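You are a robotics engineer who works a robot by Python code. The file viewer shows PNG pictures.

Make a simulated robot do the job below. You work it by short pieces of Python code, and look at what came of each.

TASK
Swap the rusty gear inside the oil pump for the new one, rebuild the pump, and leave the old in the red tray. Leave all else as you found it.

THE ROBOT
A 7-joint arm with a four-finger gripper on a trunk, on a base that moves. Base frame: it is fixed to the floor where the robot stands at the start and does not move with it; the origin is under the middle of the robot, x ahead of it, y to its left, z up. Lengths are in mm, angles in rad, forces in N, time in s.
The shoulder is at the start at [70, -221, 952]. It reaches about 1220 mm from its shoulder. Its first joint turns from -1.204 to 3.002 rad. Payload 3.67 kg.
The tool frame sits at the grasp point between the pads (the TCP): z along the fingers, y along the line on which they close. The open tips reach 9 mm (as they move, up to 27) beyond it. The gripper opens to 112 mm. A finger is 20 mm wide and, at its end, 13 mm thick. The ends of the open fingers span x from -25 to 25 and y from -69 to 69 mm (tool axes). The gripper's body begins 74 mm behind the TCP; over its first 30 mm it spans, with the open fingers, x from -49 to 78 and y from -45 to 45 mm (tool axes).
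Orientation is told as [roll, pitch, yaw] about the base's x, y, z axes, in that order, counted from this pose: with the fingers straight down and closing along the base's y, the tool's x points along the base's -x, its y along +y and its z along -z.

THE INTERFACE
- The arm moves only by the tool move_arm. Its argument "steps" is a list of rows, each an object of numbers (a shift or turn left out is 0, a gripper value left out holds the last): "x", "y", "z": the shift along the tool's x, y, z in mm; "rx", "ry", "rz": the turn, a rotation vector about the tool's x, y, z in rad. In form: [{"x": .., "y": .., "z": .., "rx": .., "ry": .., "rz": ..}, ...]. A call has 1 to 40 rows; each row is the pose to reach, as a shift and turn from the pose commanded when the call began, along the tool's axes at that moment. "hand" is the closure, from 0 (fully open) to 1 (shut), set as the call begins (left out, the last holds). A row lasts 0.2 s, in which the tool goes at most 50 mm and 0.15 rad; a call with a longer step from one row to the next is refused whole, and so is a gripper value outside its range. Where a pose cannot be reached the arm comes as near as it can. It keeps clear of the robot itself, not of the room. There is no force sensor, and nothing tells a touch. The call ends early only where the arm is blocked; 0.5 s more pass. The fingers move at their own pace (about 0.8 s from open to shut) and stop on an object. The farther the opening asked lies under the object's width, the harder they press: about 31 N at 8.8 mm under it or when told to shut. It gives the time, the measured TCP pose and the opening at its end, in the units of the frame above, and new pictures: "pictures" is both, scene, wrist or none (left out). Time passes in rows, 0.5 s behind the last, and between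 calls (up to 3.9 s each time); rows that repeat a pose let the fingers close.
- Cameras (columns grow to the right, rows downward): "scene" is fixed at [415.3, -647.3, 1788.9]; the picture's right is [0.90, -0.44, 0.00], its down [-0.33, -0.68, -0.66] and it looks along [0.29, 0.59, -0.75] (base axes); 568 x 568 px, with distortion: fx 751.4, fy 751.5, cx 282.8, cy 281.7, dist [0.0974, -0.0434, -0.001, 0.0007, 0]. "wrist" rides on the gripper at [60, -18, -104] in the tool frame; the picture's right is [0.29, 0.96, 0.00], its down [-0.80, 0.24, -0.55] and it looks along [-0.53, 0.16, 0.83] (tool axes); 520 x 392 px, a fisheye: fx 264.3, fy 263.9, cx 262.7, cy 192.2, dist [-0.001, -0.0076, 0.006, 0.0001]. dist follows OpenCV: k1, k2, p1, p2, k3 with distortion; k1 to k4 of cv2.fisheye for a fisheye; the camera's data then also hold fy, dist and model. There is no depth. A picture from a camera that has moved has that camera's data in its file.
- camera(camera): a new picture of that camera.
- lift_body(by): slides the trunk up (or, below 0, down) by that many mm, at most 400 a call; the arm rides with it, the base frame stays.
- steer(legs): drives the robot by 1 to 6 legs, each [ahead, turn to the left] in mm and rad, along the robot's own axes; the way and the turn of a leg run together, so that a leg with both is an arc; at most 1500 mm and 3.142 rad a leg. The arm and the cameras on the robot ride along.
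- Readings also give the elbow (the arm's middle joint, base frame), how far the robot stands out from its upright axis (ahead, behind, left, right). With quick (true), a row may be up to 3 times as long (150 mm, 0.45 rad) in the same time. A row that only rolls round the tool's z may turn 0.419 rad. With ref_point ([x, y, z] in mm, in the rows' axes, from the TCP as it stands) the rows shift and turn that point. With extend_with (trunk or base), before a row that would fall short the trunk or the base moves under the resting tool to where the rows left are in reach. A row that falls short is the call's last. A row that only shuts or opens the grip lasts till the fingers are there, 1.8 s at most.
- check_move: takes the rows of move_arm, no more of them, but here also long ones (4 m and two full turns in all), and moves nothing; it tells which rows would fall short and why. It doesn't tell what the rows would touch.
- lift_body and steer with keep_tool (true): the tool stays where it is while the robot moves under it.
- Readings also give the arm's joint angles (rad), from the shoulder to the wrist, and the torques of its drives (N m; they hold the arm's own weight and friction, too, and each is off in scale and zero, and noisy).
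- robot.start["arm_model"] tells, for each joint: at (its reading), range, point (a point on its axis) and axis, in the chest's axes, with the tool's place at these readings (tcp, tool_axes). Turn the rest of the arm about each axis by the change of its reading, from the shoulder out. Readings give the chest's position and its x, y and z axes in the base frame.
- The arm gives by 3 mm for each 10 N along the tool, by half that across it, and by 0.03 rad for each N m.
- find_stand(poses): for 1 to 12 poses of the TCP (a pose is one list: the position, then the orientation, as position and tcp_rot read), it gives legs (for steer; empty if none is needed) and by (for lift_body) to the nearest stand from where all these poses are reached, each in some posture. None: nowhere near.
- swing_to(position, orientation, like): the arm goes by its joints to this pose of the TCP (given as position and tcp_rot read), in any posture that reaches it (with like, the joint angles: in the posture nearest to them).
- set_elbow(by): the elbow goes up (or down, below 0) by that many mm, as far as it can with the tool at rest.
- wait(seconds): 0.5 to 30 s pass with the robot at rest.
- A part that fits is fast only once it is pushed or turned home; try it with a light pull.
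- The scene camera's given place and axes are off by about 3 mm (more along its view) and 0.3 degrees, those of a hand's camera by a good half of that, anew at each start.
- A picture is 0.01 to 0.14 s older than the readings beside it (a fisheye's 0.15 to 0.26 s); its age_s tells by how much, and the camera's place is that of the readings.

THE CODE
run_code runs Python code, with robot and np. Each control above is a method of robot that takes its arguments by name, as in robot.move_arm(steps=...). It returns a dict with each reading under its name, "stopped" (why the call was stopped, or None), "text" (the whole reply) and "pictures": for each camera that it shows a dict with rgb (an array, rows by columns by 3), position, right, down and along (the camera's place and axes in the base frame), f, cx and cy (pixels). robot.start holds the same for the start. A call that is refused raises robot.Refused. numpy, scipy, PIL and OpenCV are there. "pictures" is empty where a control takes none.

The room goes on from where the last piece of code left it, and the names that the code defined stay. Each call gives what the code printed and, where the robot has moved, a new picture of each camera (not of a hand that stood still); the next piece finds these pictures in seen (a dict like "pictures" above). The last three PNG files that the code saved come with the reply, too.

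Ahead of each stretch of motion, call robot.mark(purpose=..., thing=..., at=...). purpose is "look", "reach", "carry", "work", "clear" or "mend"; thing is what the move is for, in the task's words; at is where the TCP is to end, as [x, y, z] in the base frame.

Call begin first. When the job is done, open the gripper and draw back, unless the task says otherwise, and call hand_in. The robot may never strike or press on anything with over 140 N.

Request:
begin()

```text
The code runs in /workdir/runs/start0.
t: 0.0
position: [574.1, -665.8, 952.8]
tcp_rot: [0.0, 0.002, 0.0]
gripper_width: 111.8
joint angles: [2.829, 0.311, -0.649, 1.719, -0.054, -0.99, -0.677]
joint torques: [30.89, -26.74, -0.2, -15.66, 0.11, -0.07, 0.24]
elbow: [247.2, -399.4, 1407.4]
trunk travel left (down, up): [-400.0, 440.0]
robot x, y, heading: [-0.8, -3.2, -0.0]
stands out: [643.0, 280.0, 300.0, 746.0]
chest position: [0.6, -0.3, 952.9]
chest axes: [[1.0, 0.0, -0.0002], [0.0, 1.0, 0.0006], [0.0002, -0.0006, 1.0]]
at 0 s; pictures: scene, wrist
```

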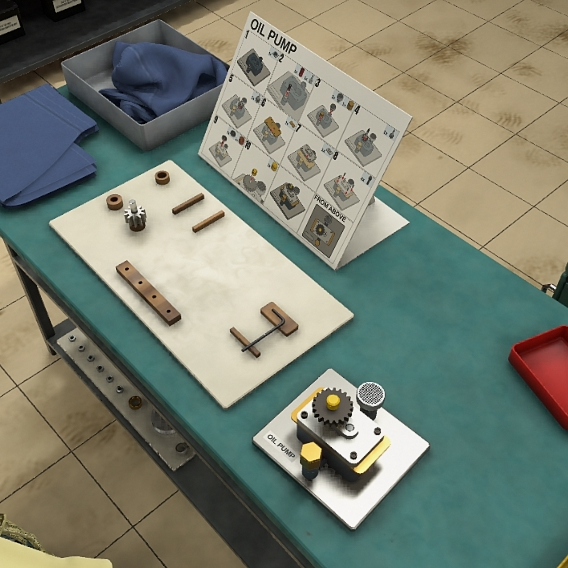

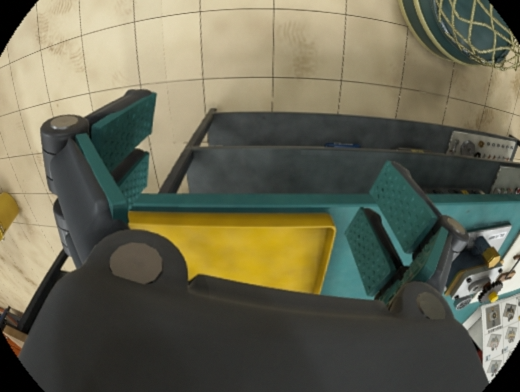

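```python
from PIL import Image
import cv2, json
st=robot.start
print({k:v for k,v in st.items() if k not in('pictures','text')})
for k,p in st['pictures'].items(): print(k,{a:b for a,b in p.items() if a!='rgb'})
sc=st['pictures']['scene']
def crop(p,box,s,name):
    im=Image.fromarray(p['rgb']).crop(box); im=im.resize((int(im.width*s),int(im.height*s)),Image.BICUBIC); im.save(name)
crop(sc,(190,0,420,280),4.5,'a.png'); crop(sc,(240,350,440,540),5.5,'b.png'); crop(sc,(40,150,360,420),3.6,'c.png')
```

```text
{'stopped': None, 't': 0.0, 'position': [574.1, -665.8, 952.8], 'tcp_rot': [0.0, 0.002, 0.0], 'gripper_width': 111.8, 'joint angles': [2.829, 0.311, -0.649, 1.719, -0.054, -0.99, -0.677], 'joint torques': [30.89, -26.74, -0.2, -15.66, 0.11, -0.07, 0.24], 'elbow': [247.2, -399.4, 1407.4], 'trunk travel left (down, up)': [-400.0, 440.0], 'robot x, y, heading': [-0.8, -3.2, -0.0], 'stands out': [643.0, 280.0, 300.0, 746.0], 'chest position': [0.6, -0.3, 952.9], 'chest axes': [[1.0, 0.0, -0.0002], [0.0, 1.0, 0.0006], [0.0002, -0.0006, 1.0]], 'arm_model': {'at': [2.82918, 0.31015, -0.64891, 1.7188, -0.05498, -0.98908, -0.67736], 'range': [[-1.15192, 2.96706], [-0.40143, 2.56563], [-2.56563, 2.56563], [0.03491, 2.51327], [-2.86234, 2.86234], [-2.00713, 2.00713], [-3.00197, 3.00197]], 'point': [[69.9, -135.6, 0.2], [69.9, -220.9, 0.2], [115.5, -268.5, 141.6], [247.6, -400.4, 456.2], [361.9, -495.1, 402.4], [574.4, -666.3, 223.2], [574.4, -666.3, 168.2]], 'axis': [[0.0, -1.0, 0.0006], [0.9517, -0.0002, -0.3071], [0.2925, -0.3046, 0.9065], [0.6497, 0.7588, 0.0454], [0.6508, -0.5245, -0.5489], [-0.6272, -0.7789, 0.0005], [0.0001, -0.0008, -1.0]], 'slides': [False, False, False, False, False, False, False], 'tcp': [574.4, -666.4, 1.7], 'tool_axes': [[-1.0, 0.0005, -0.0001], [0.0005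, 1.0, -0.0008], [0.0001, -0.0008, -1.0]]}}
scene {'position': array([ 415.3, -647.3, 1788.9]), 'right': array([ 0.8984, -0.4392,  0.    ]), 'down': array([-0.3314, -0.678 , -0.6561]), 'along': array([ 0.2882,  0.5895, -0.7546]), 'f': 751.4, 'cx': 282.8, 'cy': 281.7, 'fy': 751.5, 'dist': array([ 0.0974, -0.0434, -0.001 ,  0.0007,  0.    ]), 'model': 'radial', 'age_s': 0.099}
wrist {'position': array([ 514.8, -685.9, 1056.8]), 'right': array([-2.875e-01,  9.578e-01,  5.000e-04]), 'down': array([0.7972, 0.239 , 0.5543]), 'along': array([ 0.5308,  0.1597, -0.8323]), 'f': 264.3, 'cx': 262.7, 'cy': 192.2, 'fy': 263.9, 'dist': array([-0.001 , -0.0076,  0.006 ,  0.0001]), 'model': 'fisheye', 'age_s': 0.237}
at 0 s; pictures: a.png, b.png, c.png
```

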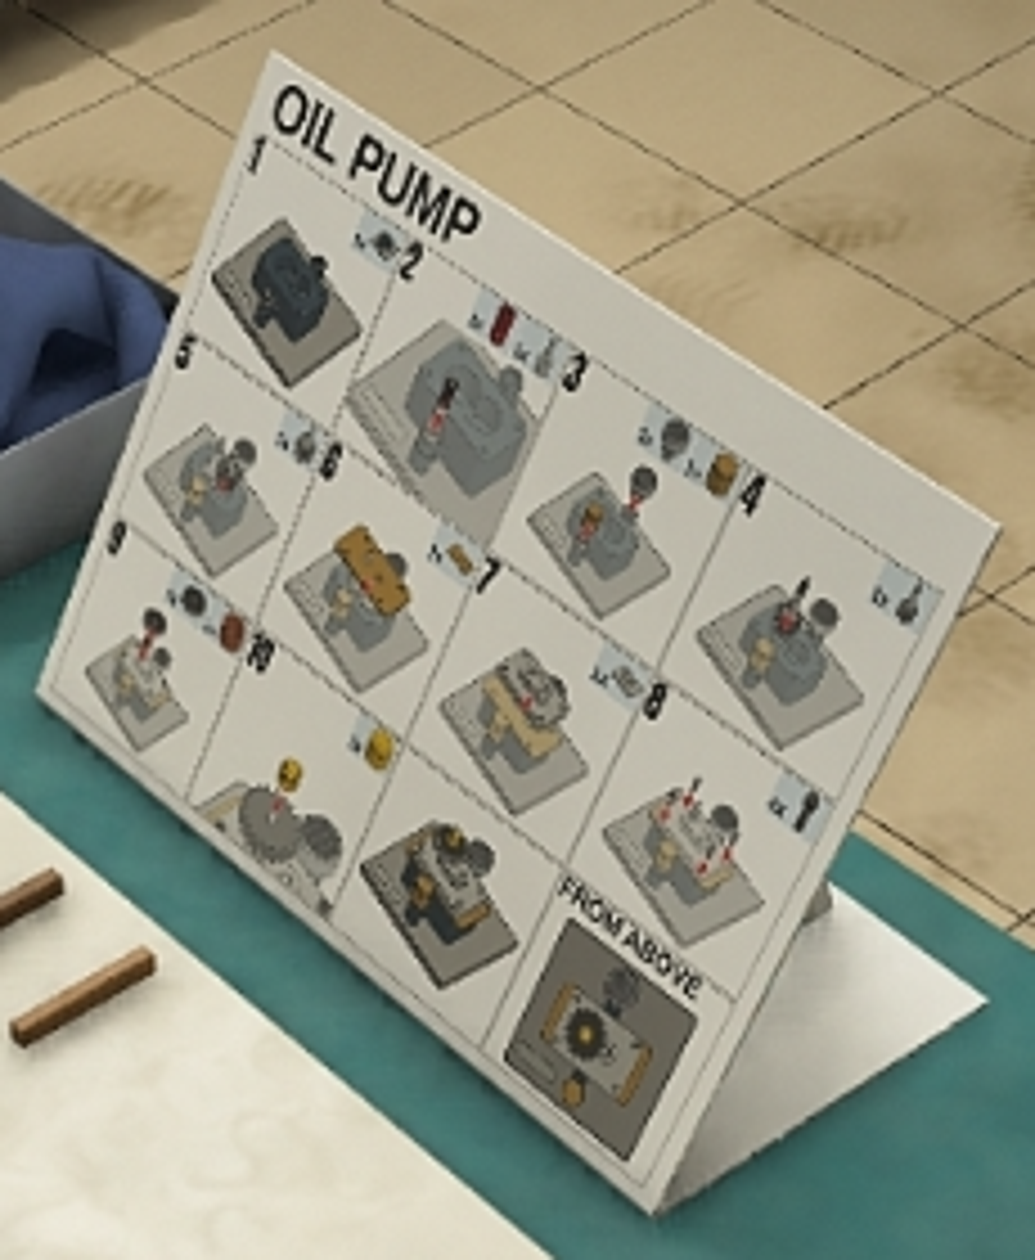

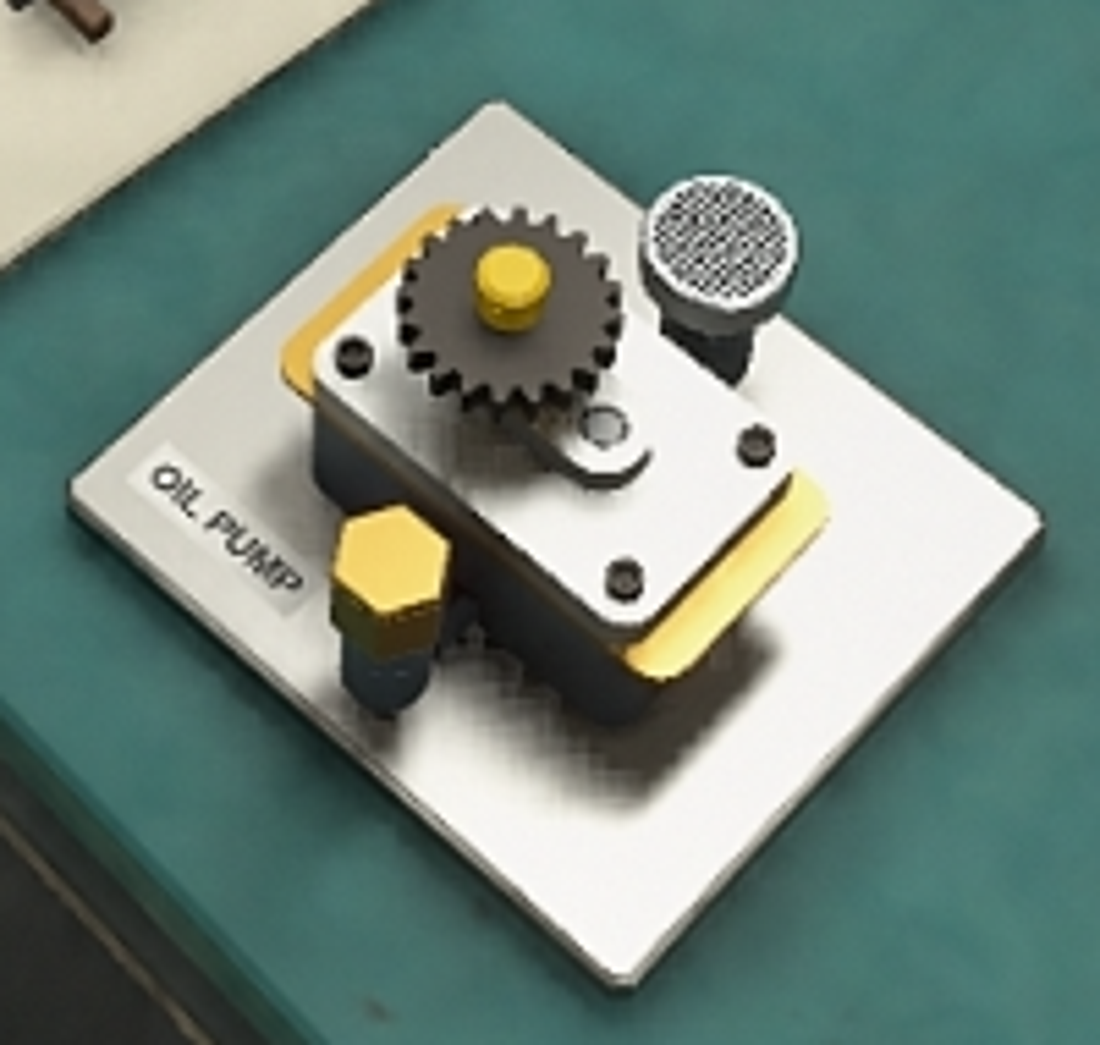

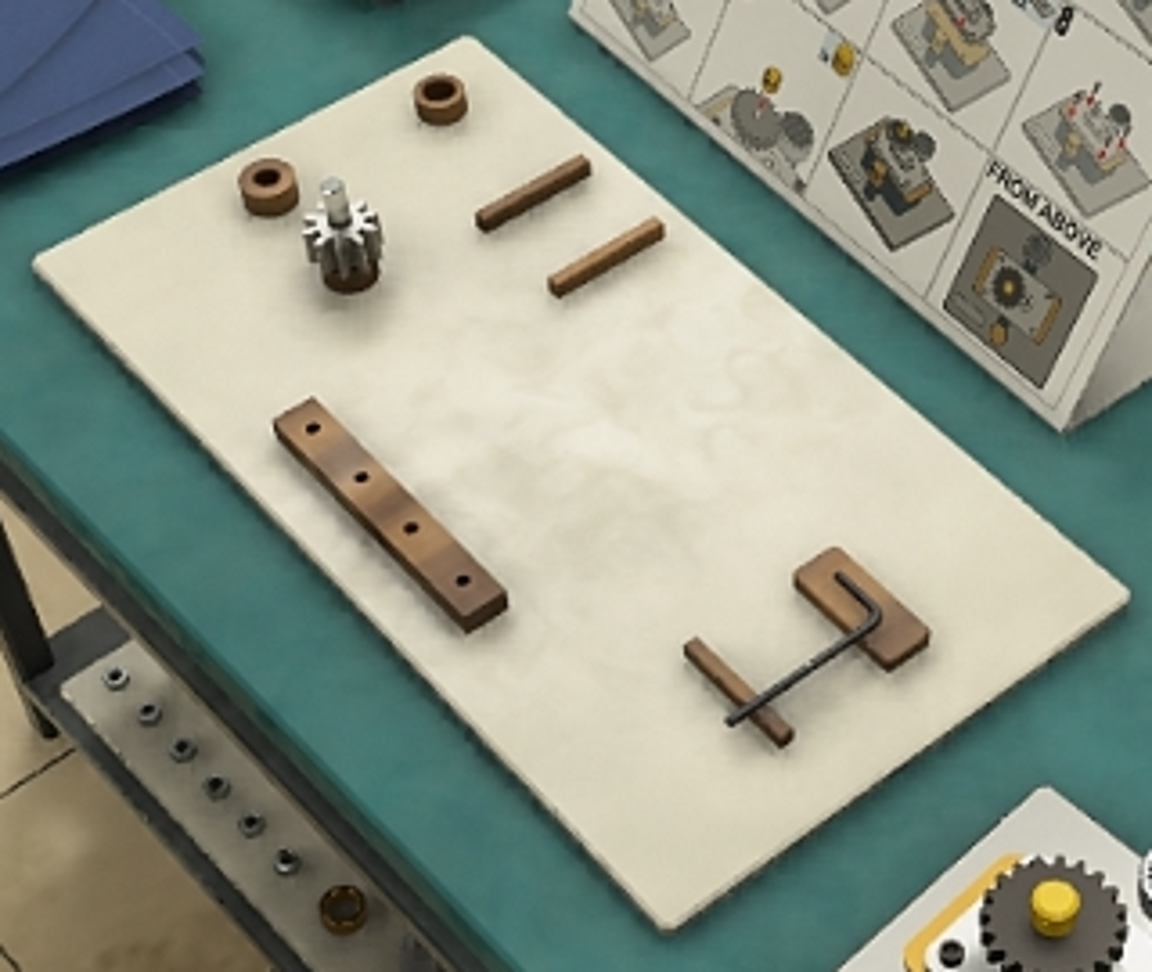

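```python
from scipy.spatial.transform import Rotation as Rot
from scipy.optimize import least_squares
def camR(p): return np.array([p['right'],p['down'],p['along']],float)
def Kof(p): return np.array([[p['f'],0,p['cx']],[0,p['fy'],p['cy']],[0,0,1.]])
def proj(p,X):
    X=np.asarray(X,float); sh=X.shape; Xc=(X.reshape(-1,3)-p['position'])@camR(p).T
    d=np.array(p['dist'],float)
    if p['model']=='fisheye':
        r=np.hypot(Xc[:,0],Xc[:,1]); th=np.arctan2(r,Xc[:,2]); td=th*(1+d[0]*th**2+d[1]*th**4+d[2]*th**6+d[3]*th**8)
        s=td/np.maximum(r,1e-9); u=Xc[:,0]*s; v=Xc[:,1]*s
    else:
        x=Xc[:,0]/Xc[:,2]; y=Xc[:,1]/Xc[:,2]; r2=x*x+y*y; k=1+d[0]*r2+d[1]*r2**2+d[4]*r2**3
        u=x*k+2*d[2]*x*y+d[3]*(r2+2*x*x); v=y*k+d[2]*(r2+2*y*y)+2*d[3]*x*y
    return np.stack([u*p['f']+p['cx'],v*p['fy']+p['cy']],-1).reshape(sh[:-1]+(2,))
def ray(p,uv):
    uv=np.asarray(uv,float); d=np.array(p['dist'],float)
    if p['model']=='fisheye':
        x=(uv[0]-p['cx'])/p['f']; y=(uv[1]-p['cy'])/p['fy']; td=np.hypot(x,y); th=td
        for i in range(20): th=td/(1+d[0]*th**2+d[1]*th**4+d[2]*th**6+d[3]*th**8)
        v=np.array([x/td*np.sin(th),y/td*np.sin(th),np.cos(th)])
    else:
        n=cv2.undistortPoints(uv.reshape(1,1,2),Kof(p),d).ravel(); v=np.array([n[0],n[1],1.])
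    v=np.linalg.solve(camR(p),v); return v/np.linalg.norm(v)
def atz(p,uv,z):
    r=ray(p,uv); return p['position']+r*(z-p['position'][2])/r[2]
def tri(obs):
    A=np.zeros((3,3)); b=np.zeros(3)
    for p,uv in obs:
        r=ray(p,uv); M=np.eye(3)-np.outer(r,r); A+=M; b+=M@p['position']
    X=np.linalg.solve(A,b)
    return X,[np.round(proj(p,X)-uv,1) for p,uv in obs]
np.set_printoptions(precision=2,suppress=True,linewidth=150)
wr=st['pictures']['wrist']
crop(wr,(420,200,520,392),7,'a.png')
src=np.float32([[251,11.5],[412,116],[335.5,269.5],[198,153]])
H=cv2.getPerspectiveTransform(src,np.float32([[0,0],[1400,0],[1400,1150],[0,1150]]))
Image.fromarray(cv2.warpPerspective(sc['rgb'],H,(1400,1150),flags=cv2.INTER_LANCZOS4)).save('b.png')
```

```text
at 0 s; pictures: a.png, b.png
```

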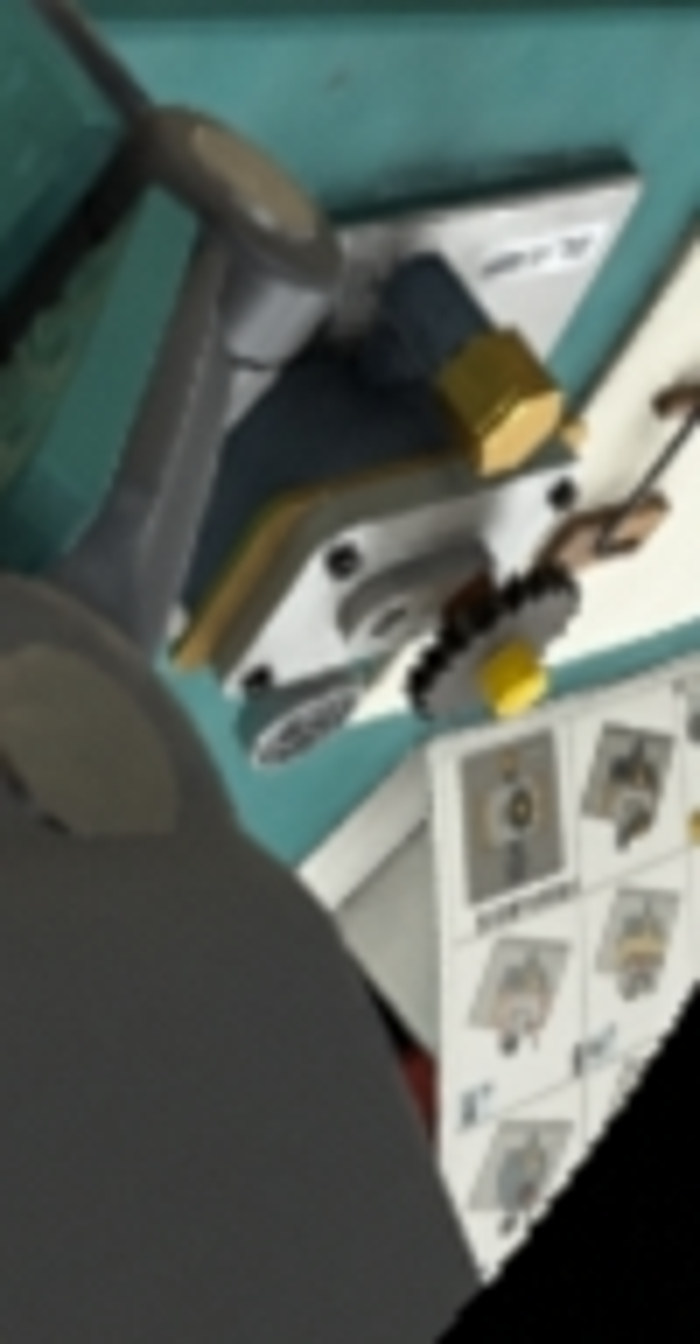

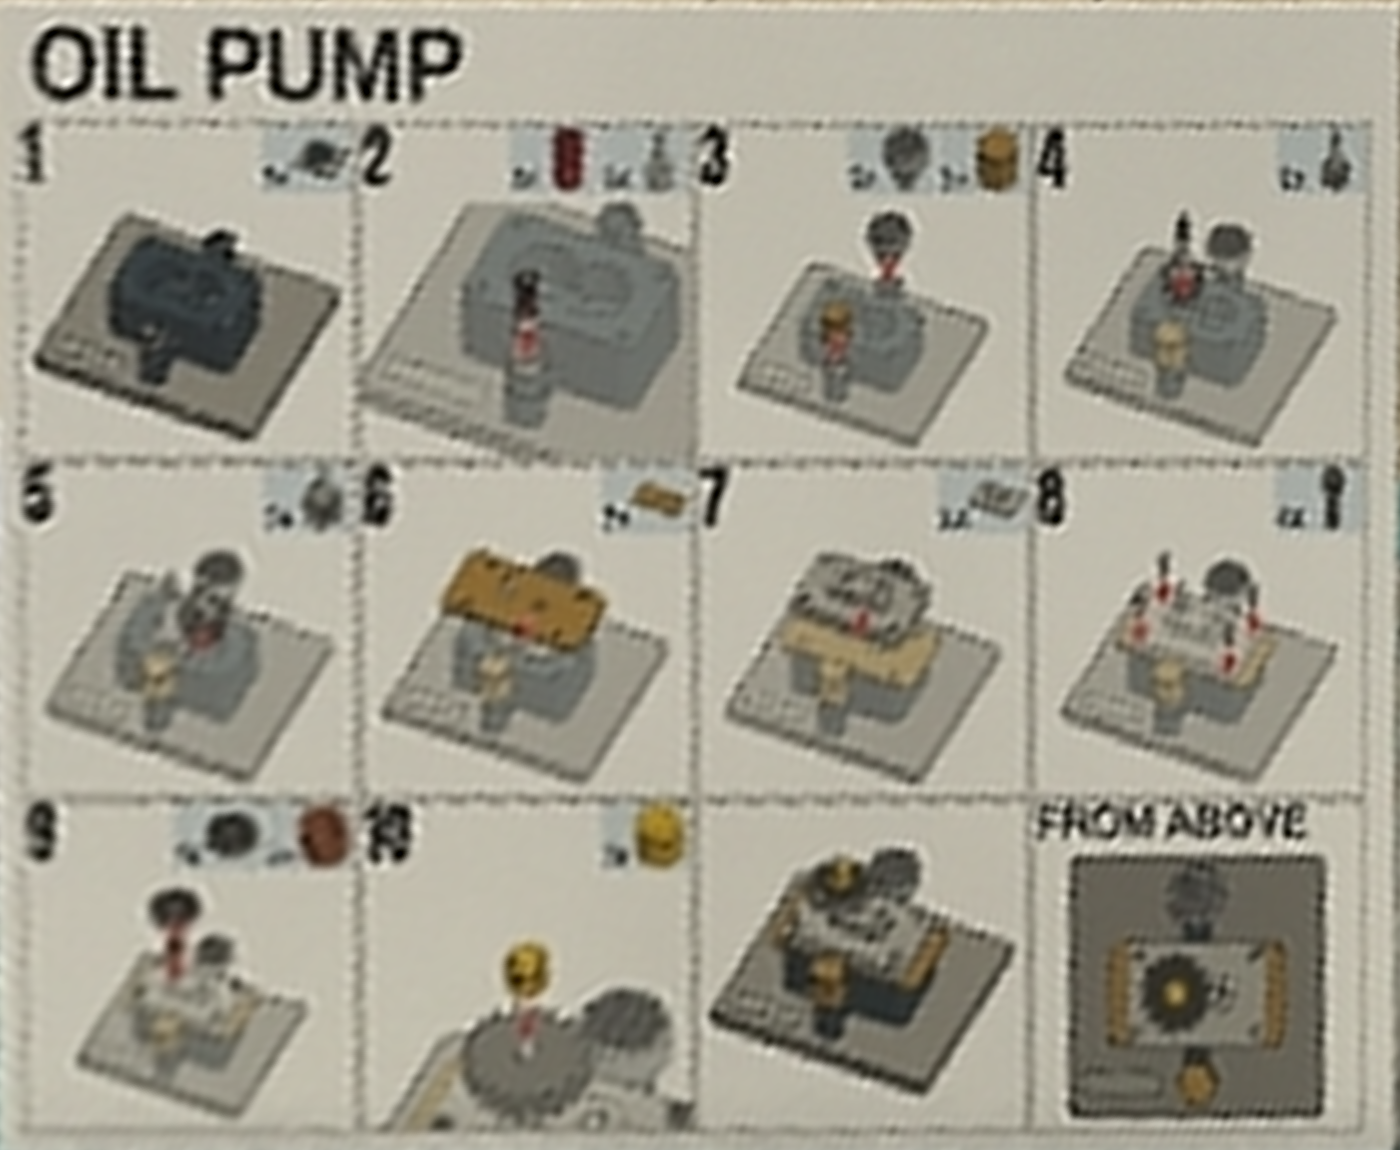

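```python
def cp(x0,y0,s): return lambda X,Y: np.array([x0+(X+.5)/s-.5,y0+(Y+.5)/s-.5])
S=cp(240,350,5.5); W=cp(420,200,7)
for n,a,b in [('bNR',(623,578),(343,562)),('bFR',(756,441),(258,682)),('bNL',(353,353),(563,494)),('hex',(390,558),(522,432)),('cap',(512,270),(520,695)),('plNL',(68,490),(642,177)),('strainer',(720,238),(303,728)),('idler',(604,425),(390,622))]:
    print(n,*tri([(sc,S(*a)),(wr,W(*b))]))
print('card',*tri([(sc,(335.5,269.5)),(wr,W(428,742))]))
```

```text
bNR [ 721.56 -239.21  850.55] [array([-0.2,  0. ]), array([-0.1,  0.1])]
bFR [ 771.52 -220.52  850.34] [array([ 0., -0.]), array([ 0., -0.])]
bNL [ 689.3  -152.77  850.99] [array([-0.7,  0.2]), array([-0.3,  0.4])]
hex [ 670.91 -208.88  850.59] [array([-0.8,  0.2]), array([-0.4,  0.5])]
cap [ 724.62 -171.72  893.83] [array([-0.1,  0. ]), array([-0.1,  0.1])]
plNL [ 617.97 -124.5   789.79] [array([-1.1,  0.5]), array([-0.5,  0.7])]
strainer [ 795.39 -163.46  848.8 ] [array([ 0.4, -0. ]), array([ 0.2, -0.2])]
idler [ 735.08 -203.64  859.25] [array([-0.5,  0.1]), array([-0.3,  0.3])]
card [894.63 120.01 786.99] [array([-0.4,  0.1]), array([-0.2,  0.2])]
at 0 s; pictures: none, as the robot has not moved
```

```python
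def ortho(p,c,half,z,s,ang=0,grid=10,name=None,lab=50,img=None):
    # top-down view; picture up = +x turned by ang, right = -y
    hx,hy=(half,half) if np.isscalar(half) else half
    h,w=int(2*hx*s),int(2*hy*s)
    a=hx-(np.arange(h)+.5)/s; b=hy-(np.arange(w)+.5)/s
    A,B=np.meshgrid(a,b,indexing='ij'); ca,sa=np.cos(ang),np.sin(ang)
    X=np.stack([c[0]+A*ca-B*sa,c[1]+A*sa+B*ca,np.full_like(A,z)],-1)
    uv=proj(p,X).astype(np.float32)
    im=cv2.remap(p['rgb'] if img is None else img,uv[...,0],uv[...,1],cv2.INTER_CUBIC)
    if grid:
        o=im.copy()
        ox,oy=(c[0],c[1]) if ang==0 else (0,0)
        for g in np.arange(np.ceil((ox-hx)/grid)*grid,ox+hx,grid):
            r=int(round((hx-(g-ox))*s-.5)); cv2.line(o,(0,r),(w,r),(0,255,255) if g%lab else (255,0,255),1)
            if g%lab==0: cv2.putText(im,'%d'%g,(2,r-2),0,.5,(255,0,0),1); cv2.putText(o,'%d'%g,(2,r-2),0,.5,(255,0,0),1)
        for g in np.arange(np.ceil((oy-hy)/grid)*grid,oy+hy,grid):
            r=int(round((hy-(g-oy))*s-.5)); cv2.line(o,(r,0),(r,h),(0,255,255) if g%lab else (255,0,255),1)
            if g%lab==0: cv2.putText(im,'%d'%g,(r+2,14),0,.5,(255,0,0),1); cv2.putText(o,'%d'%g,(r+2,14),0,.5,(255,0,0),1)
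        im=cv2.addWeighted(im,.72,o,.28,0)
    if name: Image.fromarray(im).save(name)
    return im
ortho(sc,(850,50),(350,650),785,1.2,grid=50,lab=100,name='a.png')
ortho(sc,(730,-195),120,850,5,name='b.png')
ortho(sc,(750,220),(200,300),795,2.6,grid=25,name='c.png');
```

```text
at 0 s; pictures: a.png, b.png, c.png
```

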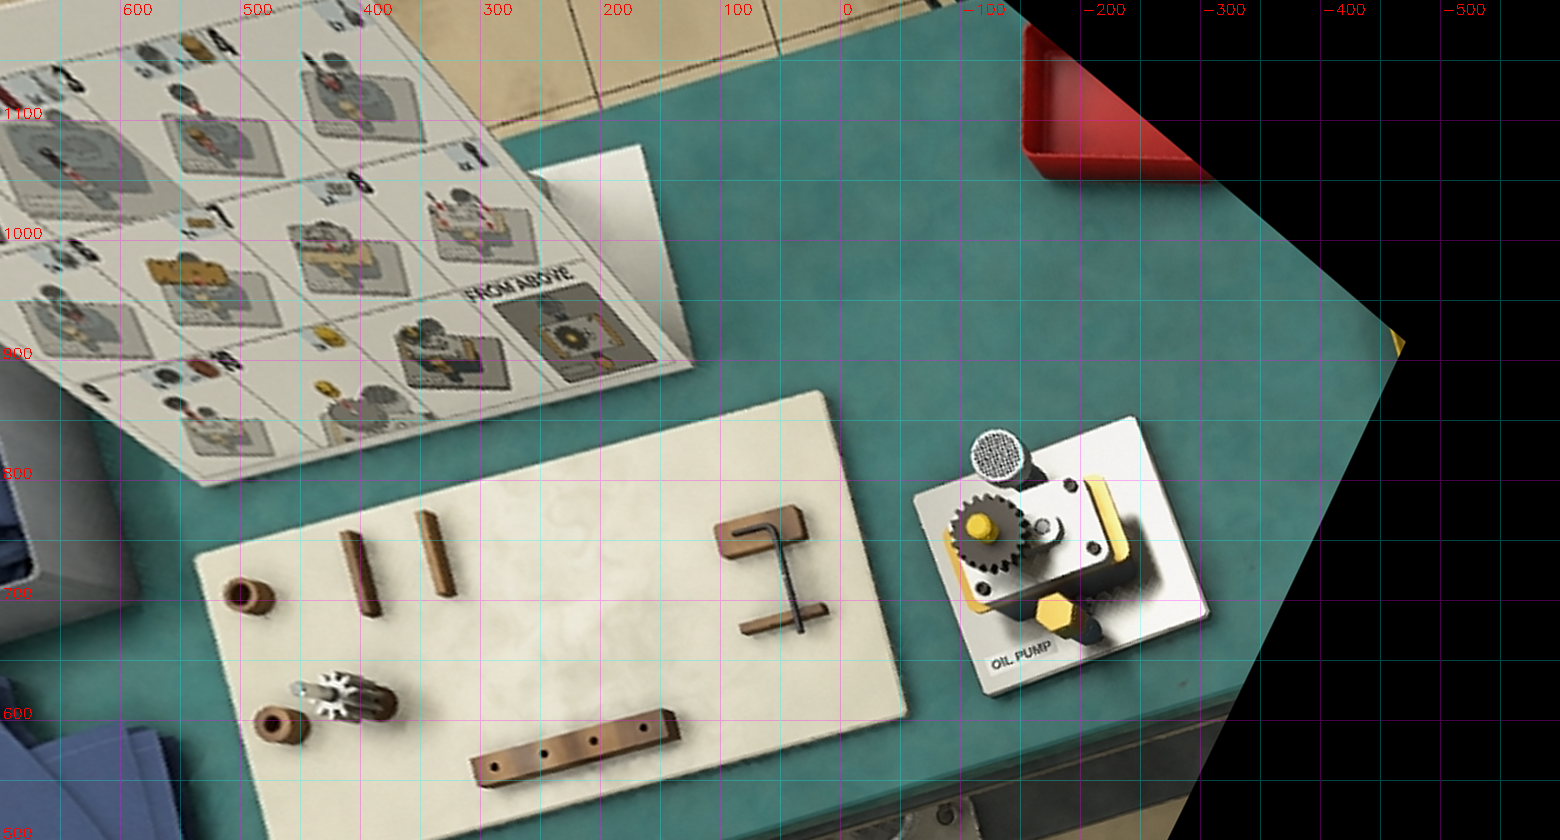

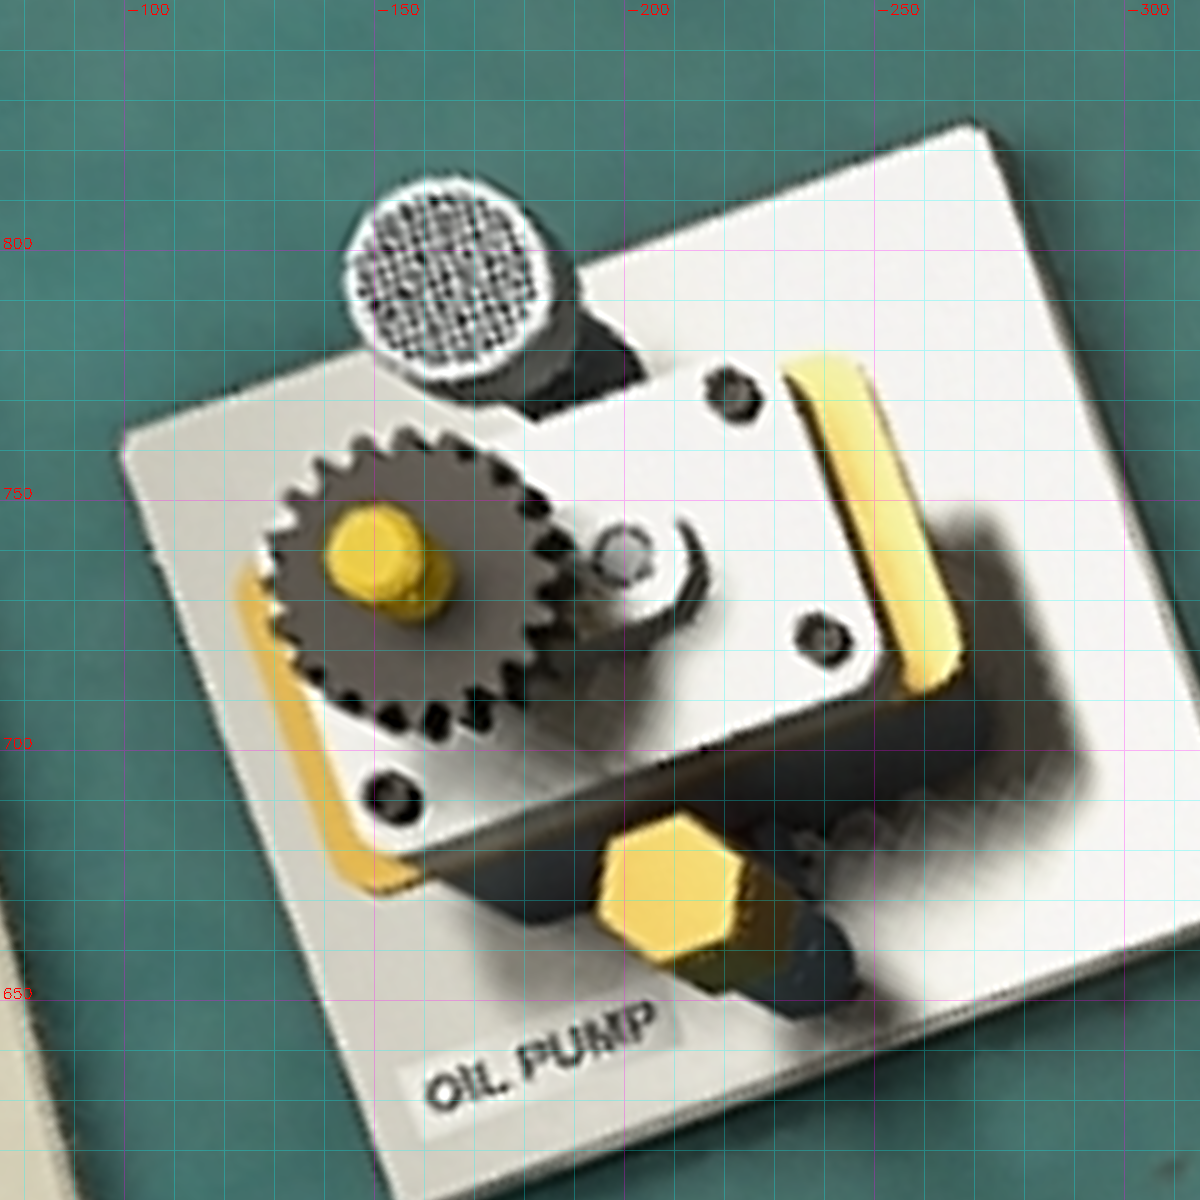

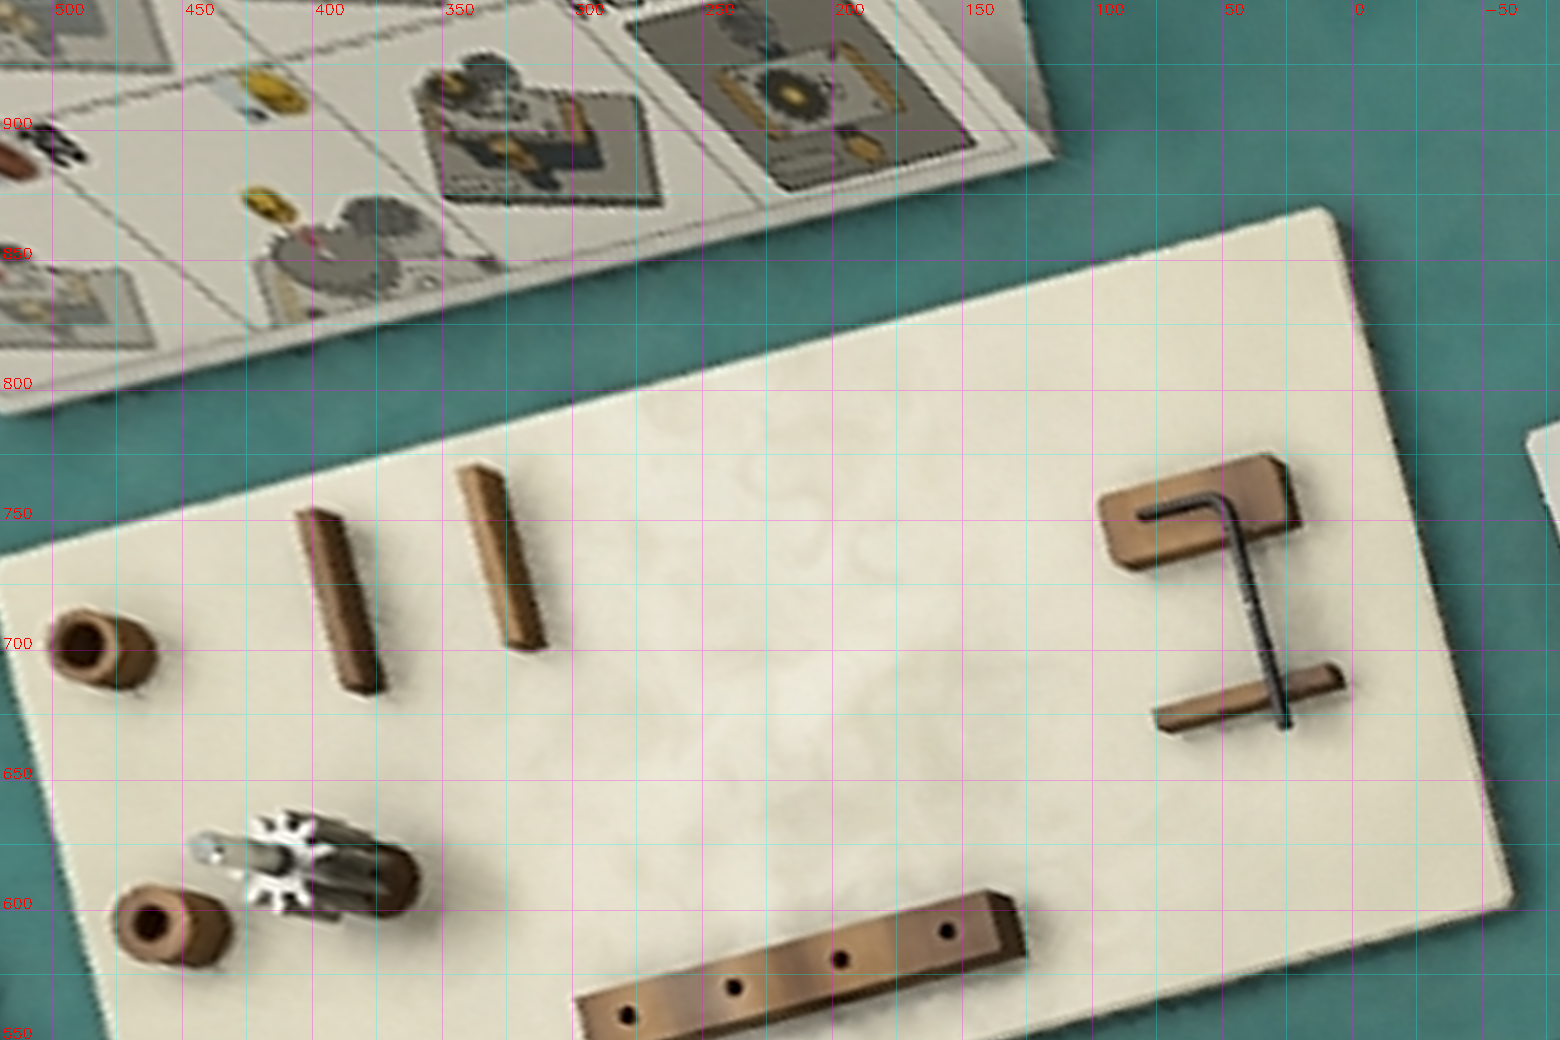

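```python
R0=np.diag([-1.,1,-1])
def Rof(rpy): return Rot.from_euler('xyz',rpy).as_matrix()@R0
def rpyof(R): return Rot.from_matrix(R@R0.T).as_euler('xyz')
P=np.array(st['position']); R=Rof(st['tcp_rot'])
print(R, R.T@(wr['position']-P), camR(wr)@R)
im=cv2.resize(wr['rgb'],None,fx=3,fy=3,interpolation=cv2.INTER_CUBIC)
im=(255*(im/255.)**.7).astype(np.uint8)
for y in(-56,56):
  for x in (-25,-5,5,25):
    for z in (9,0,-20,-40):
        u=(proj(wr,P+R@[x,y,z])+.5)*3-.5; cv2.circle(im,tuple(u.round().astype(int)),3,(255,0,0) if z==9 else (255,255,0),-1)
u=(proj(wr,P)+.5)*3; cv2.circle(im,tuple(u.round().astype(int)),4,(255,0,255),-1)
Image.fromarray(im).save('a.png')
crop(sc,(220,290,310,370),12,'b.png')
crop(sc,(95,160,235,245),10,'c.png')
```

```text
[[-1.  0. -0.]
 [ 0.  1.  0.]
 [ 0.  0. -1.]] [  59.51  -20.1  -103.88] [[ 0.29  0.96  0.  ]
 [-0.8   0.24 -0.56]
 [-0.53  0.16  0.83]]
at 0 s; pictures: a.png, b.png, c.png
```

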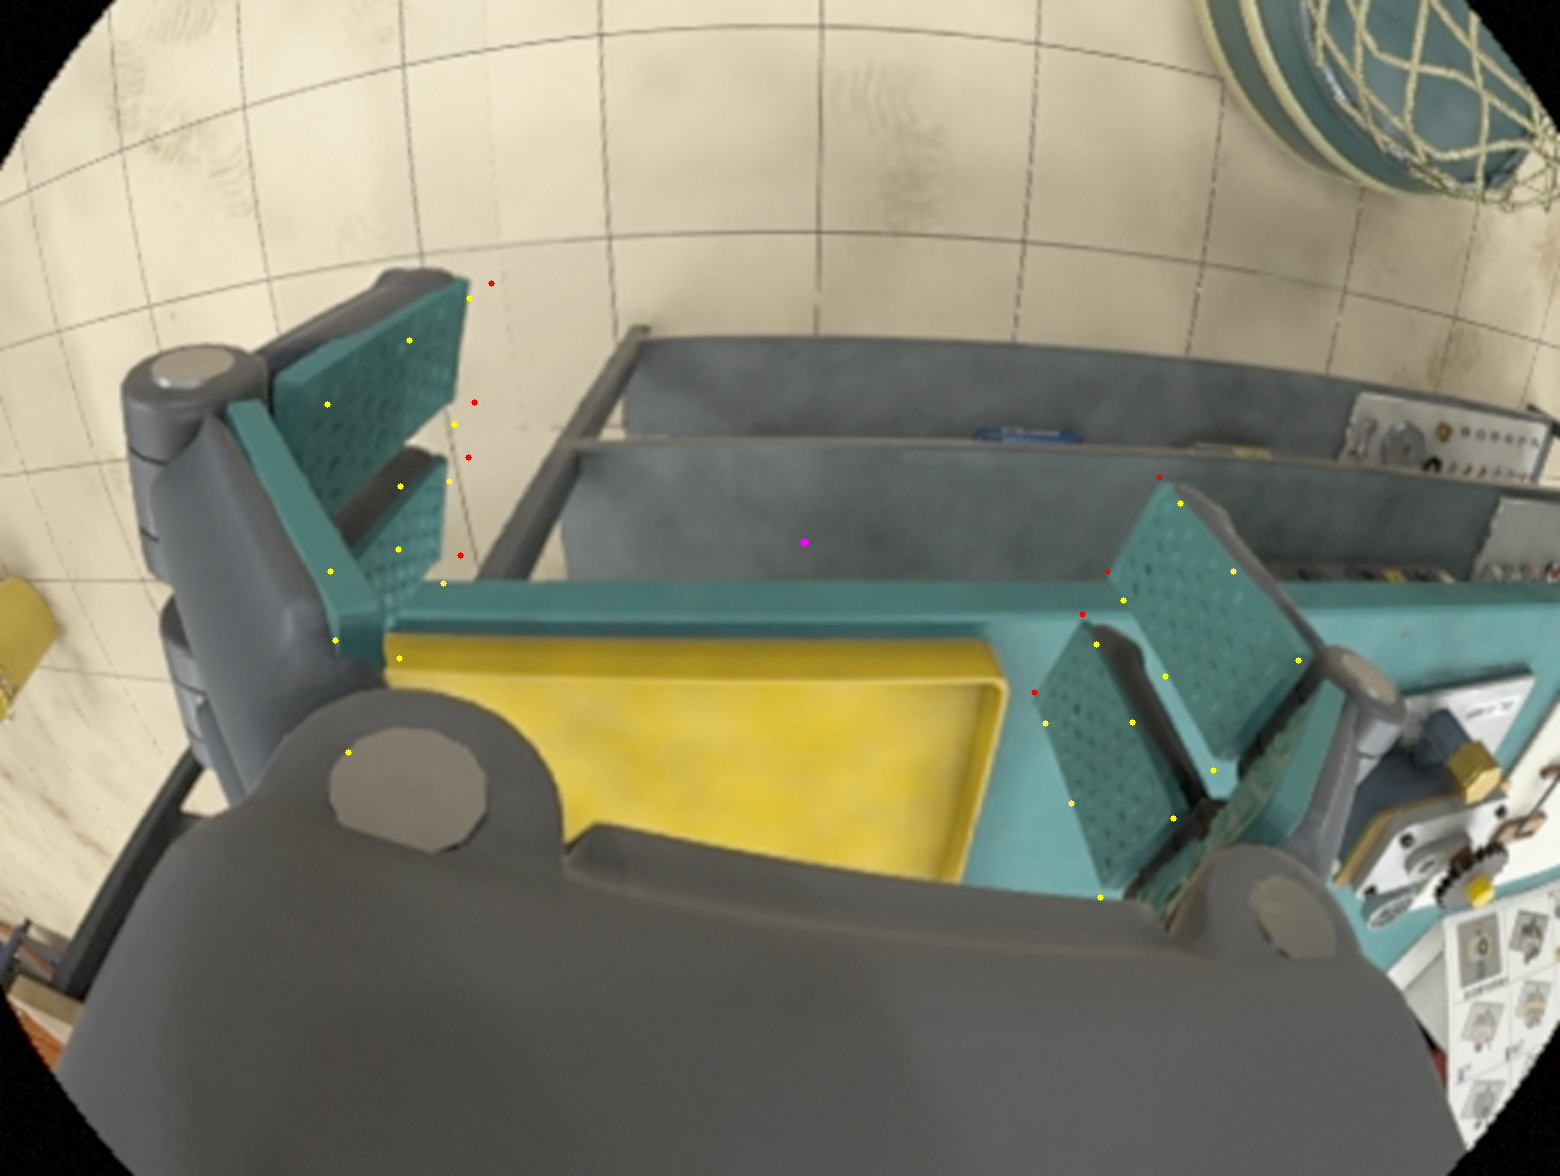

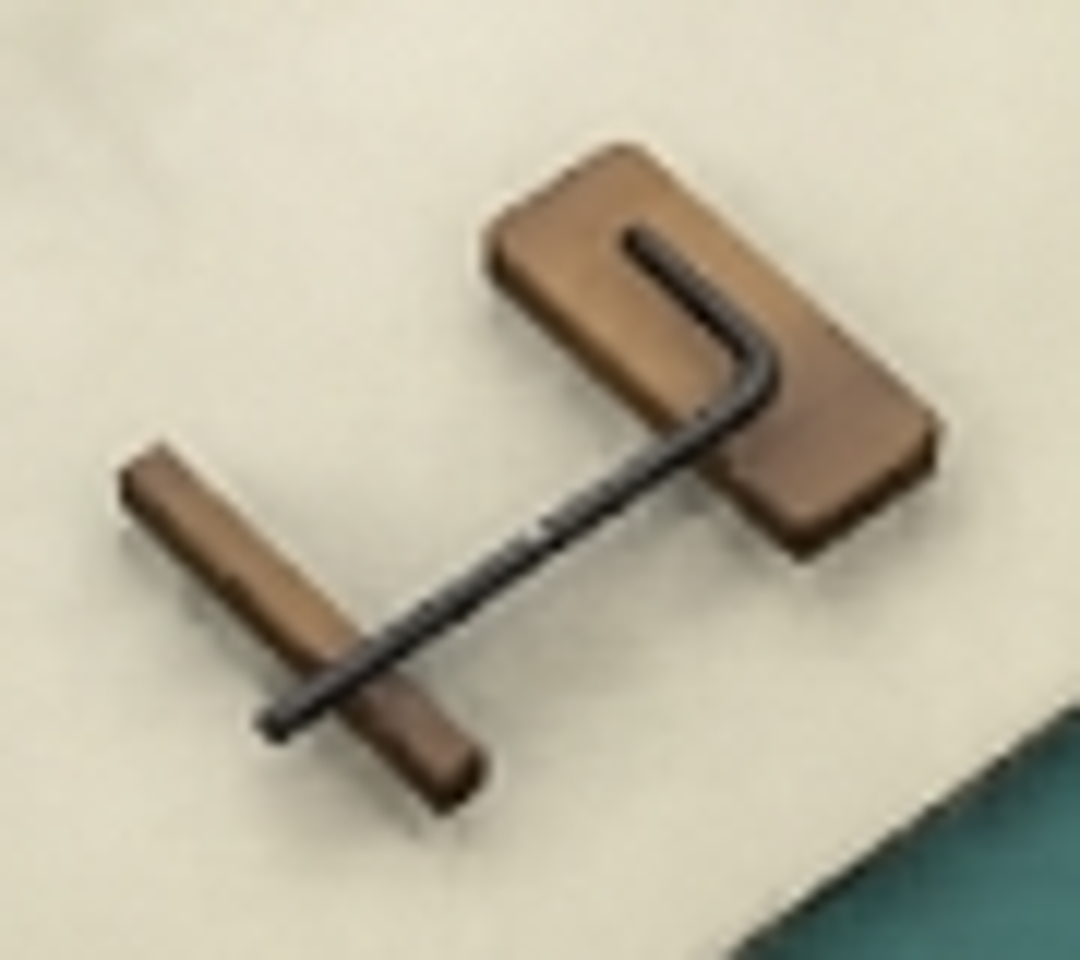

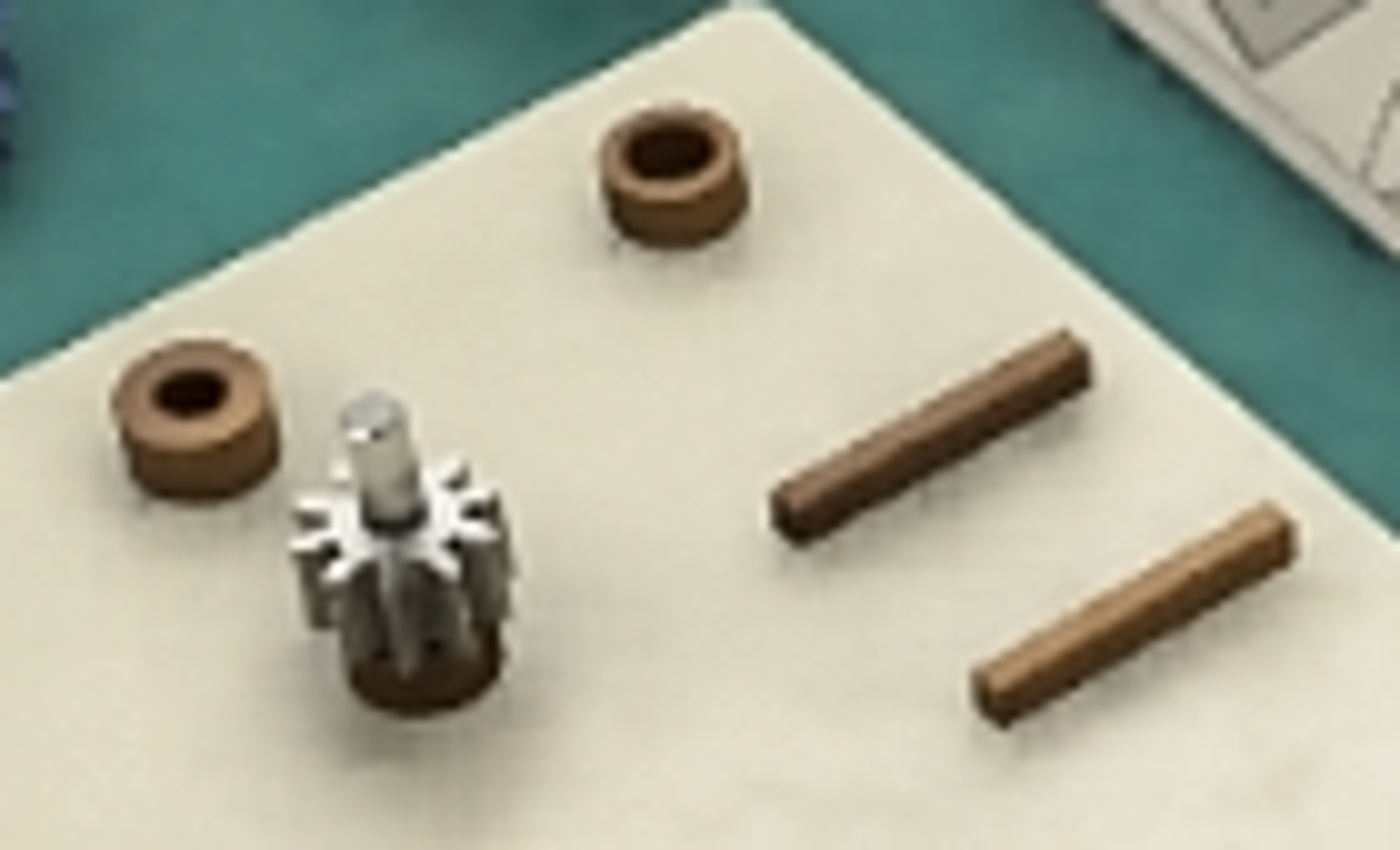

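```python
import pickle,time
from scipy.spatial.transform import Slerp
class G: pass
g=G(); g.P=np.array(st['position'],float); g.R=Rof([0,0,0]); g.hand=0; g.last=st; g.log=[]; g.pics=[]
def Ryaw(y): return Rof([0,0,y])
def rows_of(poses,P0=None,R0_=None):
    P0=g.P if P0 is None else P0; R0_=g.R if R0_ is None else R0_
    out=[]
    for P,R in poses:
        d=R0_.T@(np.asarray(P,float)-P0); r=Rot.from_matrix(R0_.T@R).as_rotvec()
        out.append(dict(x=float(d[0]),y=float(d[1]),z=float(d[2]),rx=float(r[0]),ry=float(r[1]),rz=float(r[2])))
    return out
def plan(wps,v=45,w=0.135,blend=25,start=None,acc=2.0):
    # wps: (P,R[,v]); a smooth, eased path of rows through them, corners rounded
    P0,Ra=(g.P,g.R) if start is None else start
    Ps=[np.array(P0,float)]; Rs=[Ra]; vs=[]
    for q in wps:
        Ps.append(np.array(q[0],float)); Rs.append(Rs[-1] if q[1] is None else q[1]); vs.append(q[2] if len(q)>2 else v)
    T=[0.]
    for i in range(len(vs)):
        T.append(T[-1]+max(np.linalg.norm(Ps[i+1]-Ps[i])/vs[i],Rot.from_matrix(Rs[i].T@Rs[i+1]).magnitude()/w,1e-3))
    T=np.array(T); Ps=np.array(Ps); sl=Slerp(T,Rot.from_matrix(np.array(Rs)))
    def pos(t):
        for i in range(1,len(T)-1):
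            la=np.linalg.norm(Ps[i]-Ps[i-1]); lb=np.linalg.norm(Ps[i+1]-Ps[i])
            h=min((T[i]-T[i-1])*min(.45,blend/max(la,1e-6)),(T[i+1]-T[i])*min(.45,blend/max(lb,1e-6)))
            if h>0 and abs(t-T[i])<h:
                a=Ps[i]+(Ps[i-1]-Ps[i])*h/(T[i]-T[i-1]); b=Ps[i]+(Ps[i+1]-Ps[i])*h/(T[i+1]-T[i]); u=(t-T[i]+h)/(2*h)
                return (1-u)**2*a+2*u*(1-u)*Ps[i]+u*u*b
        return np.array([np.interp(t,T,Ps[:,k]) for k in range(3)])
    L=T[-1]; a=min(acc,L); n=max(1,int(np.ceil(L+a-1e-6))); tt=np.linspace(0,L+a,n+1)[1:]
    s=np.where(tt<a,tt**2/(2*a),np.where(tt>L,L-(L+a-tt)**2/(2*a),tt-a/2)); s=np.clip(s,0,L)
    return [(pos(t),sl(t).as_matrix()) for t in s]
def meas(r=None):
    r=r or g.last; return np.array(r['position'],float),Rof(r['tcp_rot'])
def show(r):
    P,R=meas(r); e=Rot.from_matrix(R@g.R.T).as_rotvec()
    print('t',r['t'],'P',P,'err',P-g.P,'rerr(mrad)',e*1000,'w',r['gripper_width'],'stop',r['stopped'],'\n   q',r['joint angles'],'tau',r['joint torques'],'chest z',r['chest position'][2])
def keep(r,tag=''):
    g.last=r; e=dict(tag=tag,Pc=g.P.copy(),Rc=g.R.copy(),hand=g.hand,r={k:v for k,v in r.items() if k!='pictures'},pics=r.get('pictures',{})); g.log.append(e); return e
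def run(poses,hand=None,pics='both',tag='',verbose=True):
    for i in range(0,len(poses),40):
        ch=poses[i:i+40]; kw={}
        if hand is not None and i==0: kw['hand']=float(hand); g.hand=float(hand)
        if pics and i+40>=len(poses): kw['pictures']=pics
        r=robot.move_arm(steps=rows_of(ch),**kw)
        g.P,g.R=np.array(ch[-1][0],float),ch[-1][1]
        keep(r,tag)
        if r['stopped']:
            print('STOPPED',r['text']); break
    if verbose: print('[%d]'%(len(g.log)-1),tag,end=' '); show(r)
    return r
def go(wps,hand=None,pics='both',tag='',hold=0,verbose=True,**k):
    p=plan(wps,**k); return run(p+[p[-1]]*hold,hand,pics,tag,verbose)
def grip(h,pics='both',tag='',n=1): return run([(g.P,g.R)]*n,h,pics,tag)
def chk(poses):
    r=robot.check_move(steps=rows_of(poses)); print(r['text'])
PA=np.radians(20.5); BA=np.radians(13.5)
chk([([724,-172,960],Ryaw(PA)),([724,-172,900],Ryaw(PA)),([700,480,860],Ryaw(BA)),([600,370,860],Ryaw(BA))])
chk([([724,-172,960],Ryaw(PA)),([1100,-230,860],Ryaw(0))])
chk([([724,-172,960],Ryaw(PA)),([1100,-230,860],Rof([0,-.4,0]))])
print(robot.check_move(steps=rows_of([([724,-172,960],Ryaw(PA))])))
```

```text
would fall short: row 3 (row 3: joint 2 at its end (1 is at the shoulder); short by 13.0 mm and 0.0 rad; another posture of the arm reaches the last pose; with extend_with the robot looks for a place from which the rows are in reach)
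would fall short: row 2 (row 2: the arm is stretched; short by 39.0 mm and 0.035 rad; no clear posture reaches the last pose from here; it does with the base 100.0 mm ahead and 0.0 to the left and the trunk moved by 150.0; it does with the tool turned by [0.0, -0.524, 0.0] rad about the base axes; with extend_with the robot looks for a place from which the rows are in reach)
every row is in reach
{'stopped': None, 'text': 'every row is in reach', 'every row is in reach': '', 'pictures': {}}
at 0 s; pictures: scene, wrist
```

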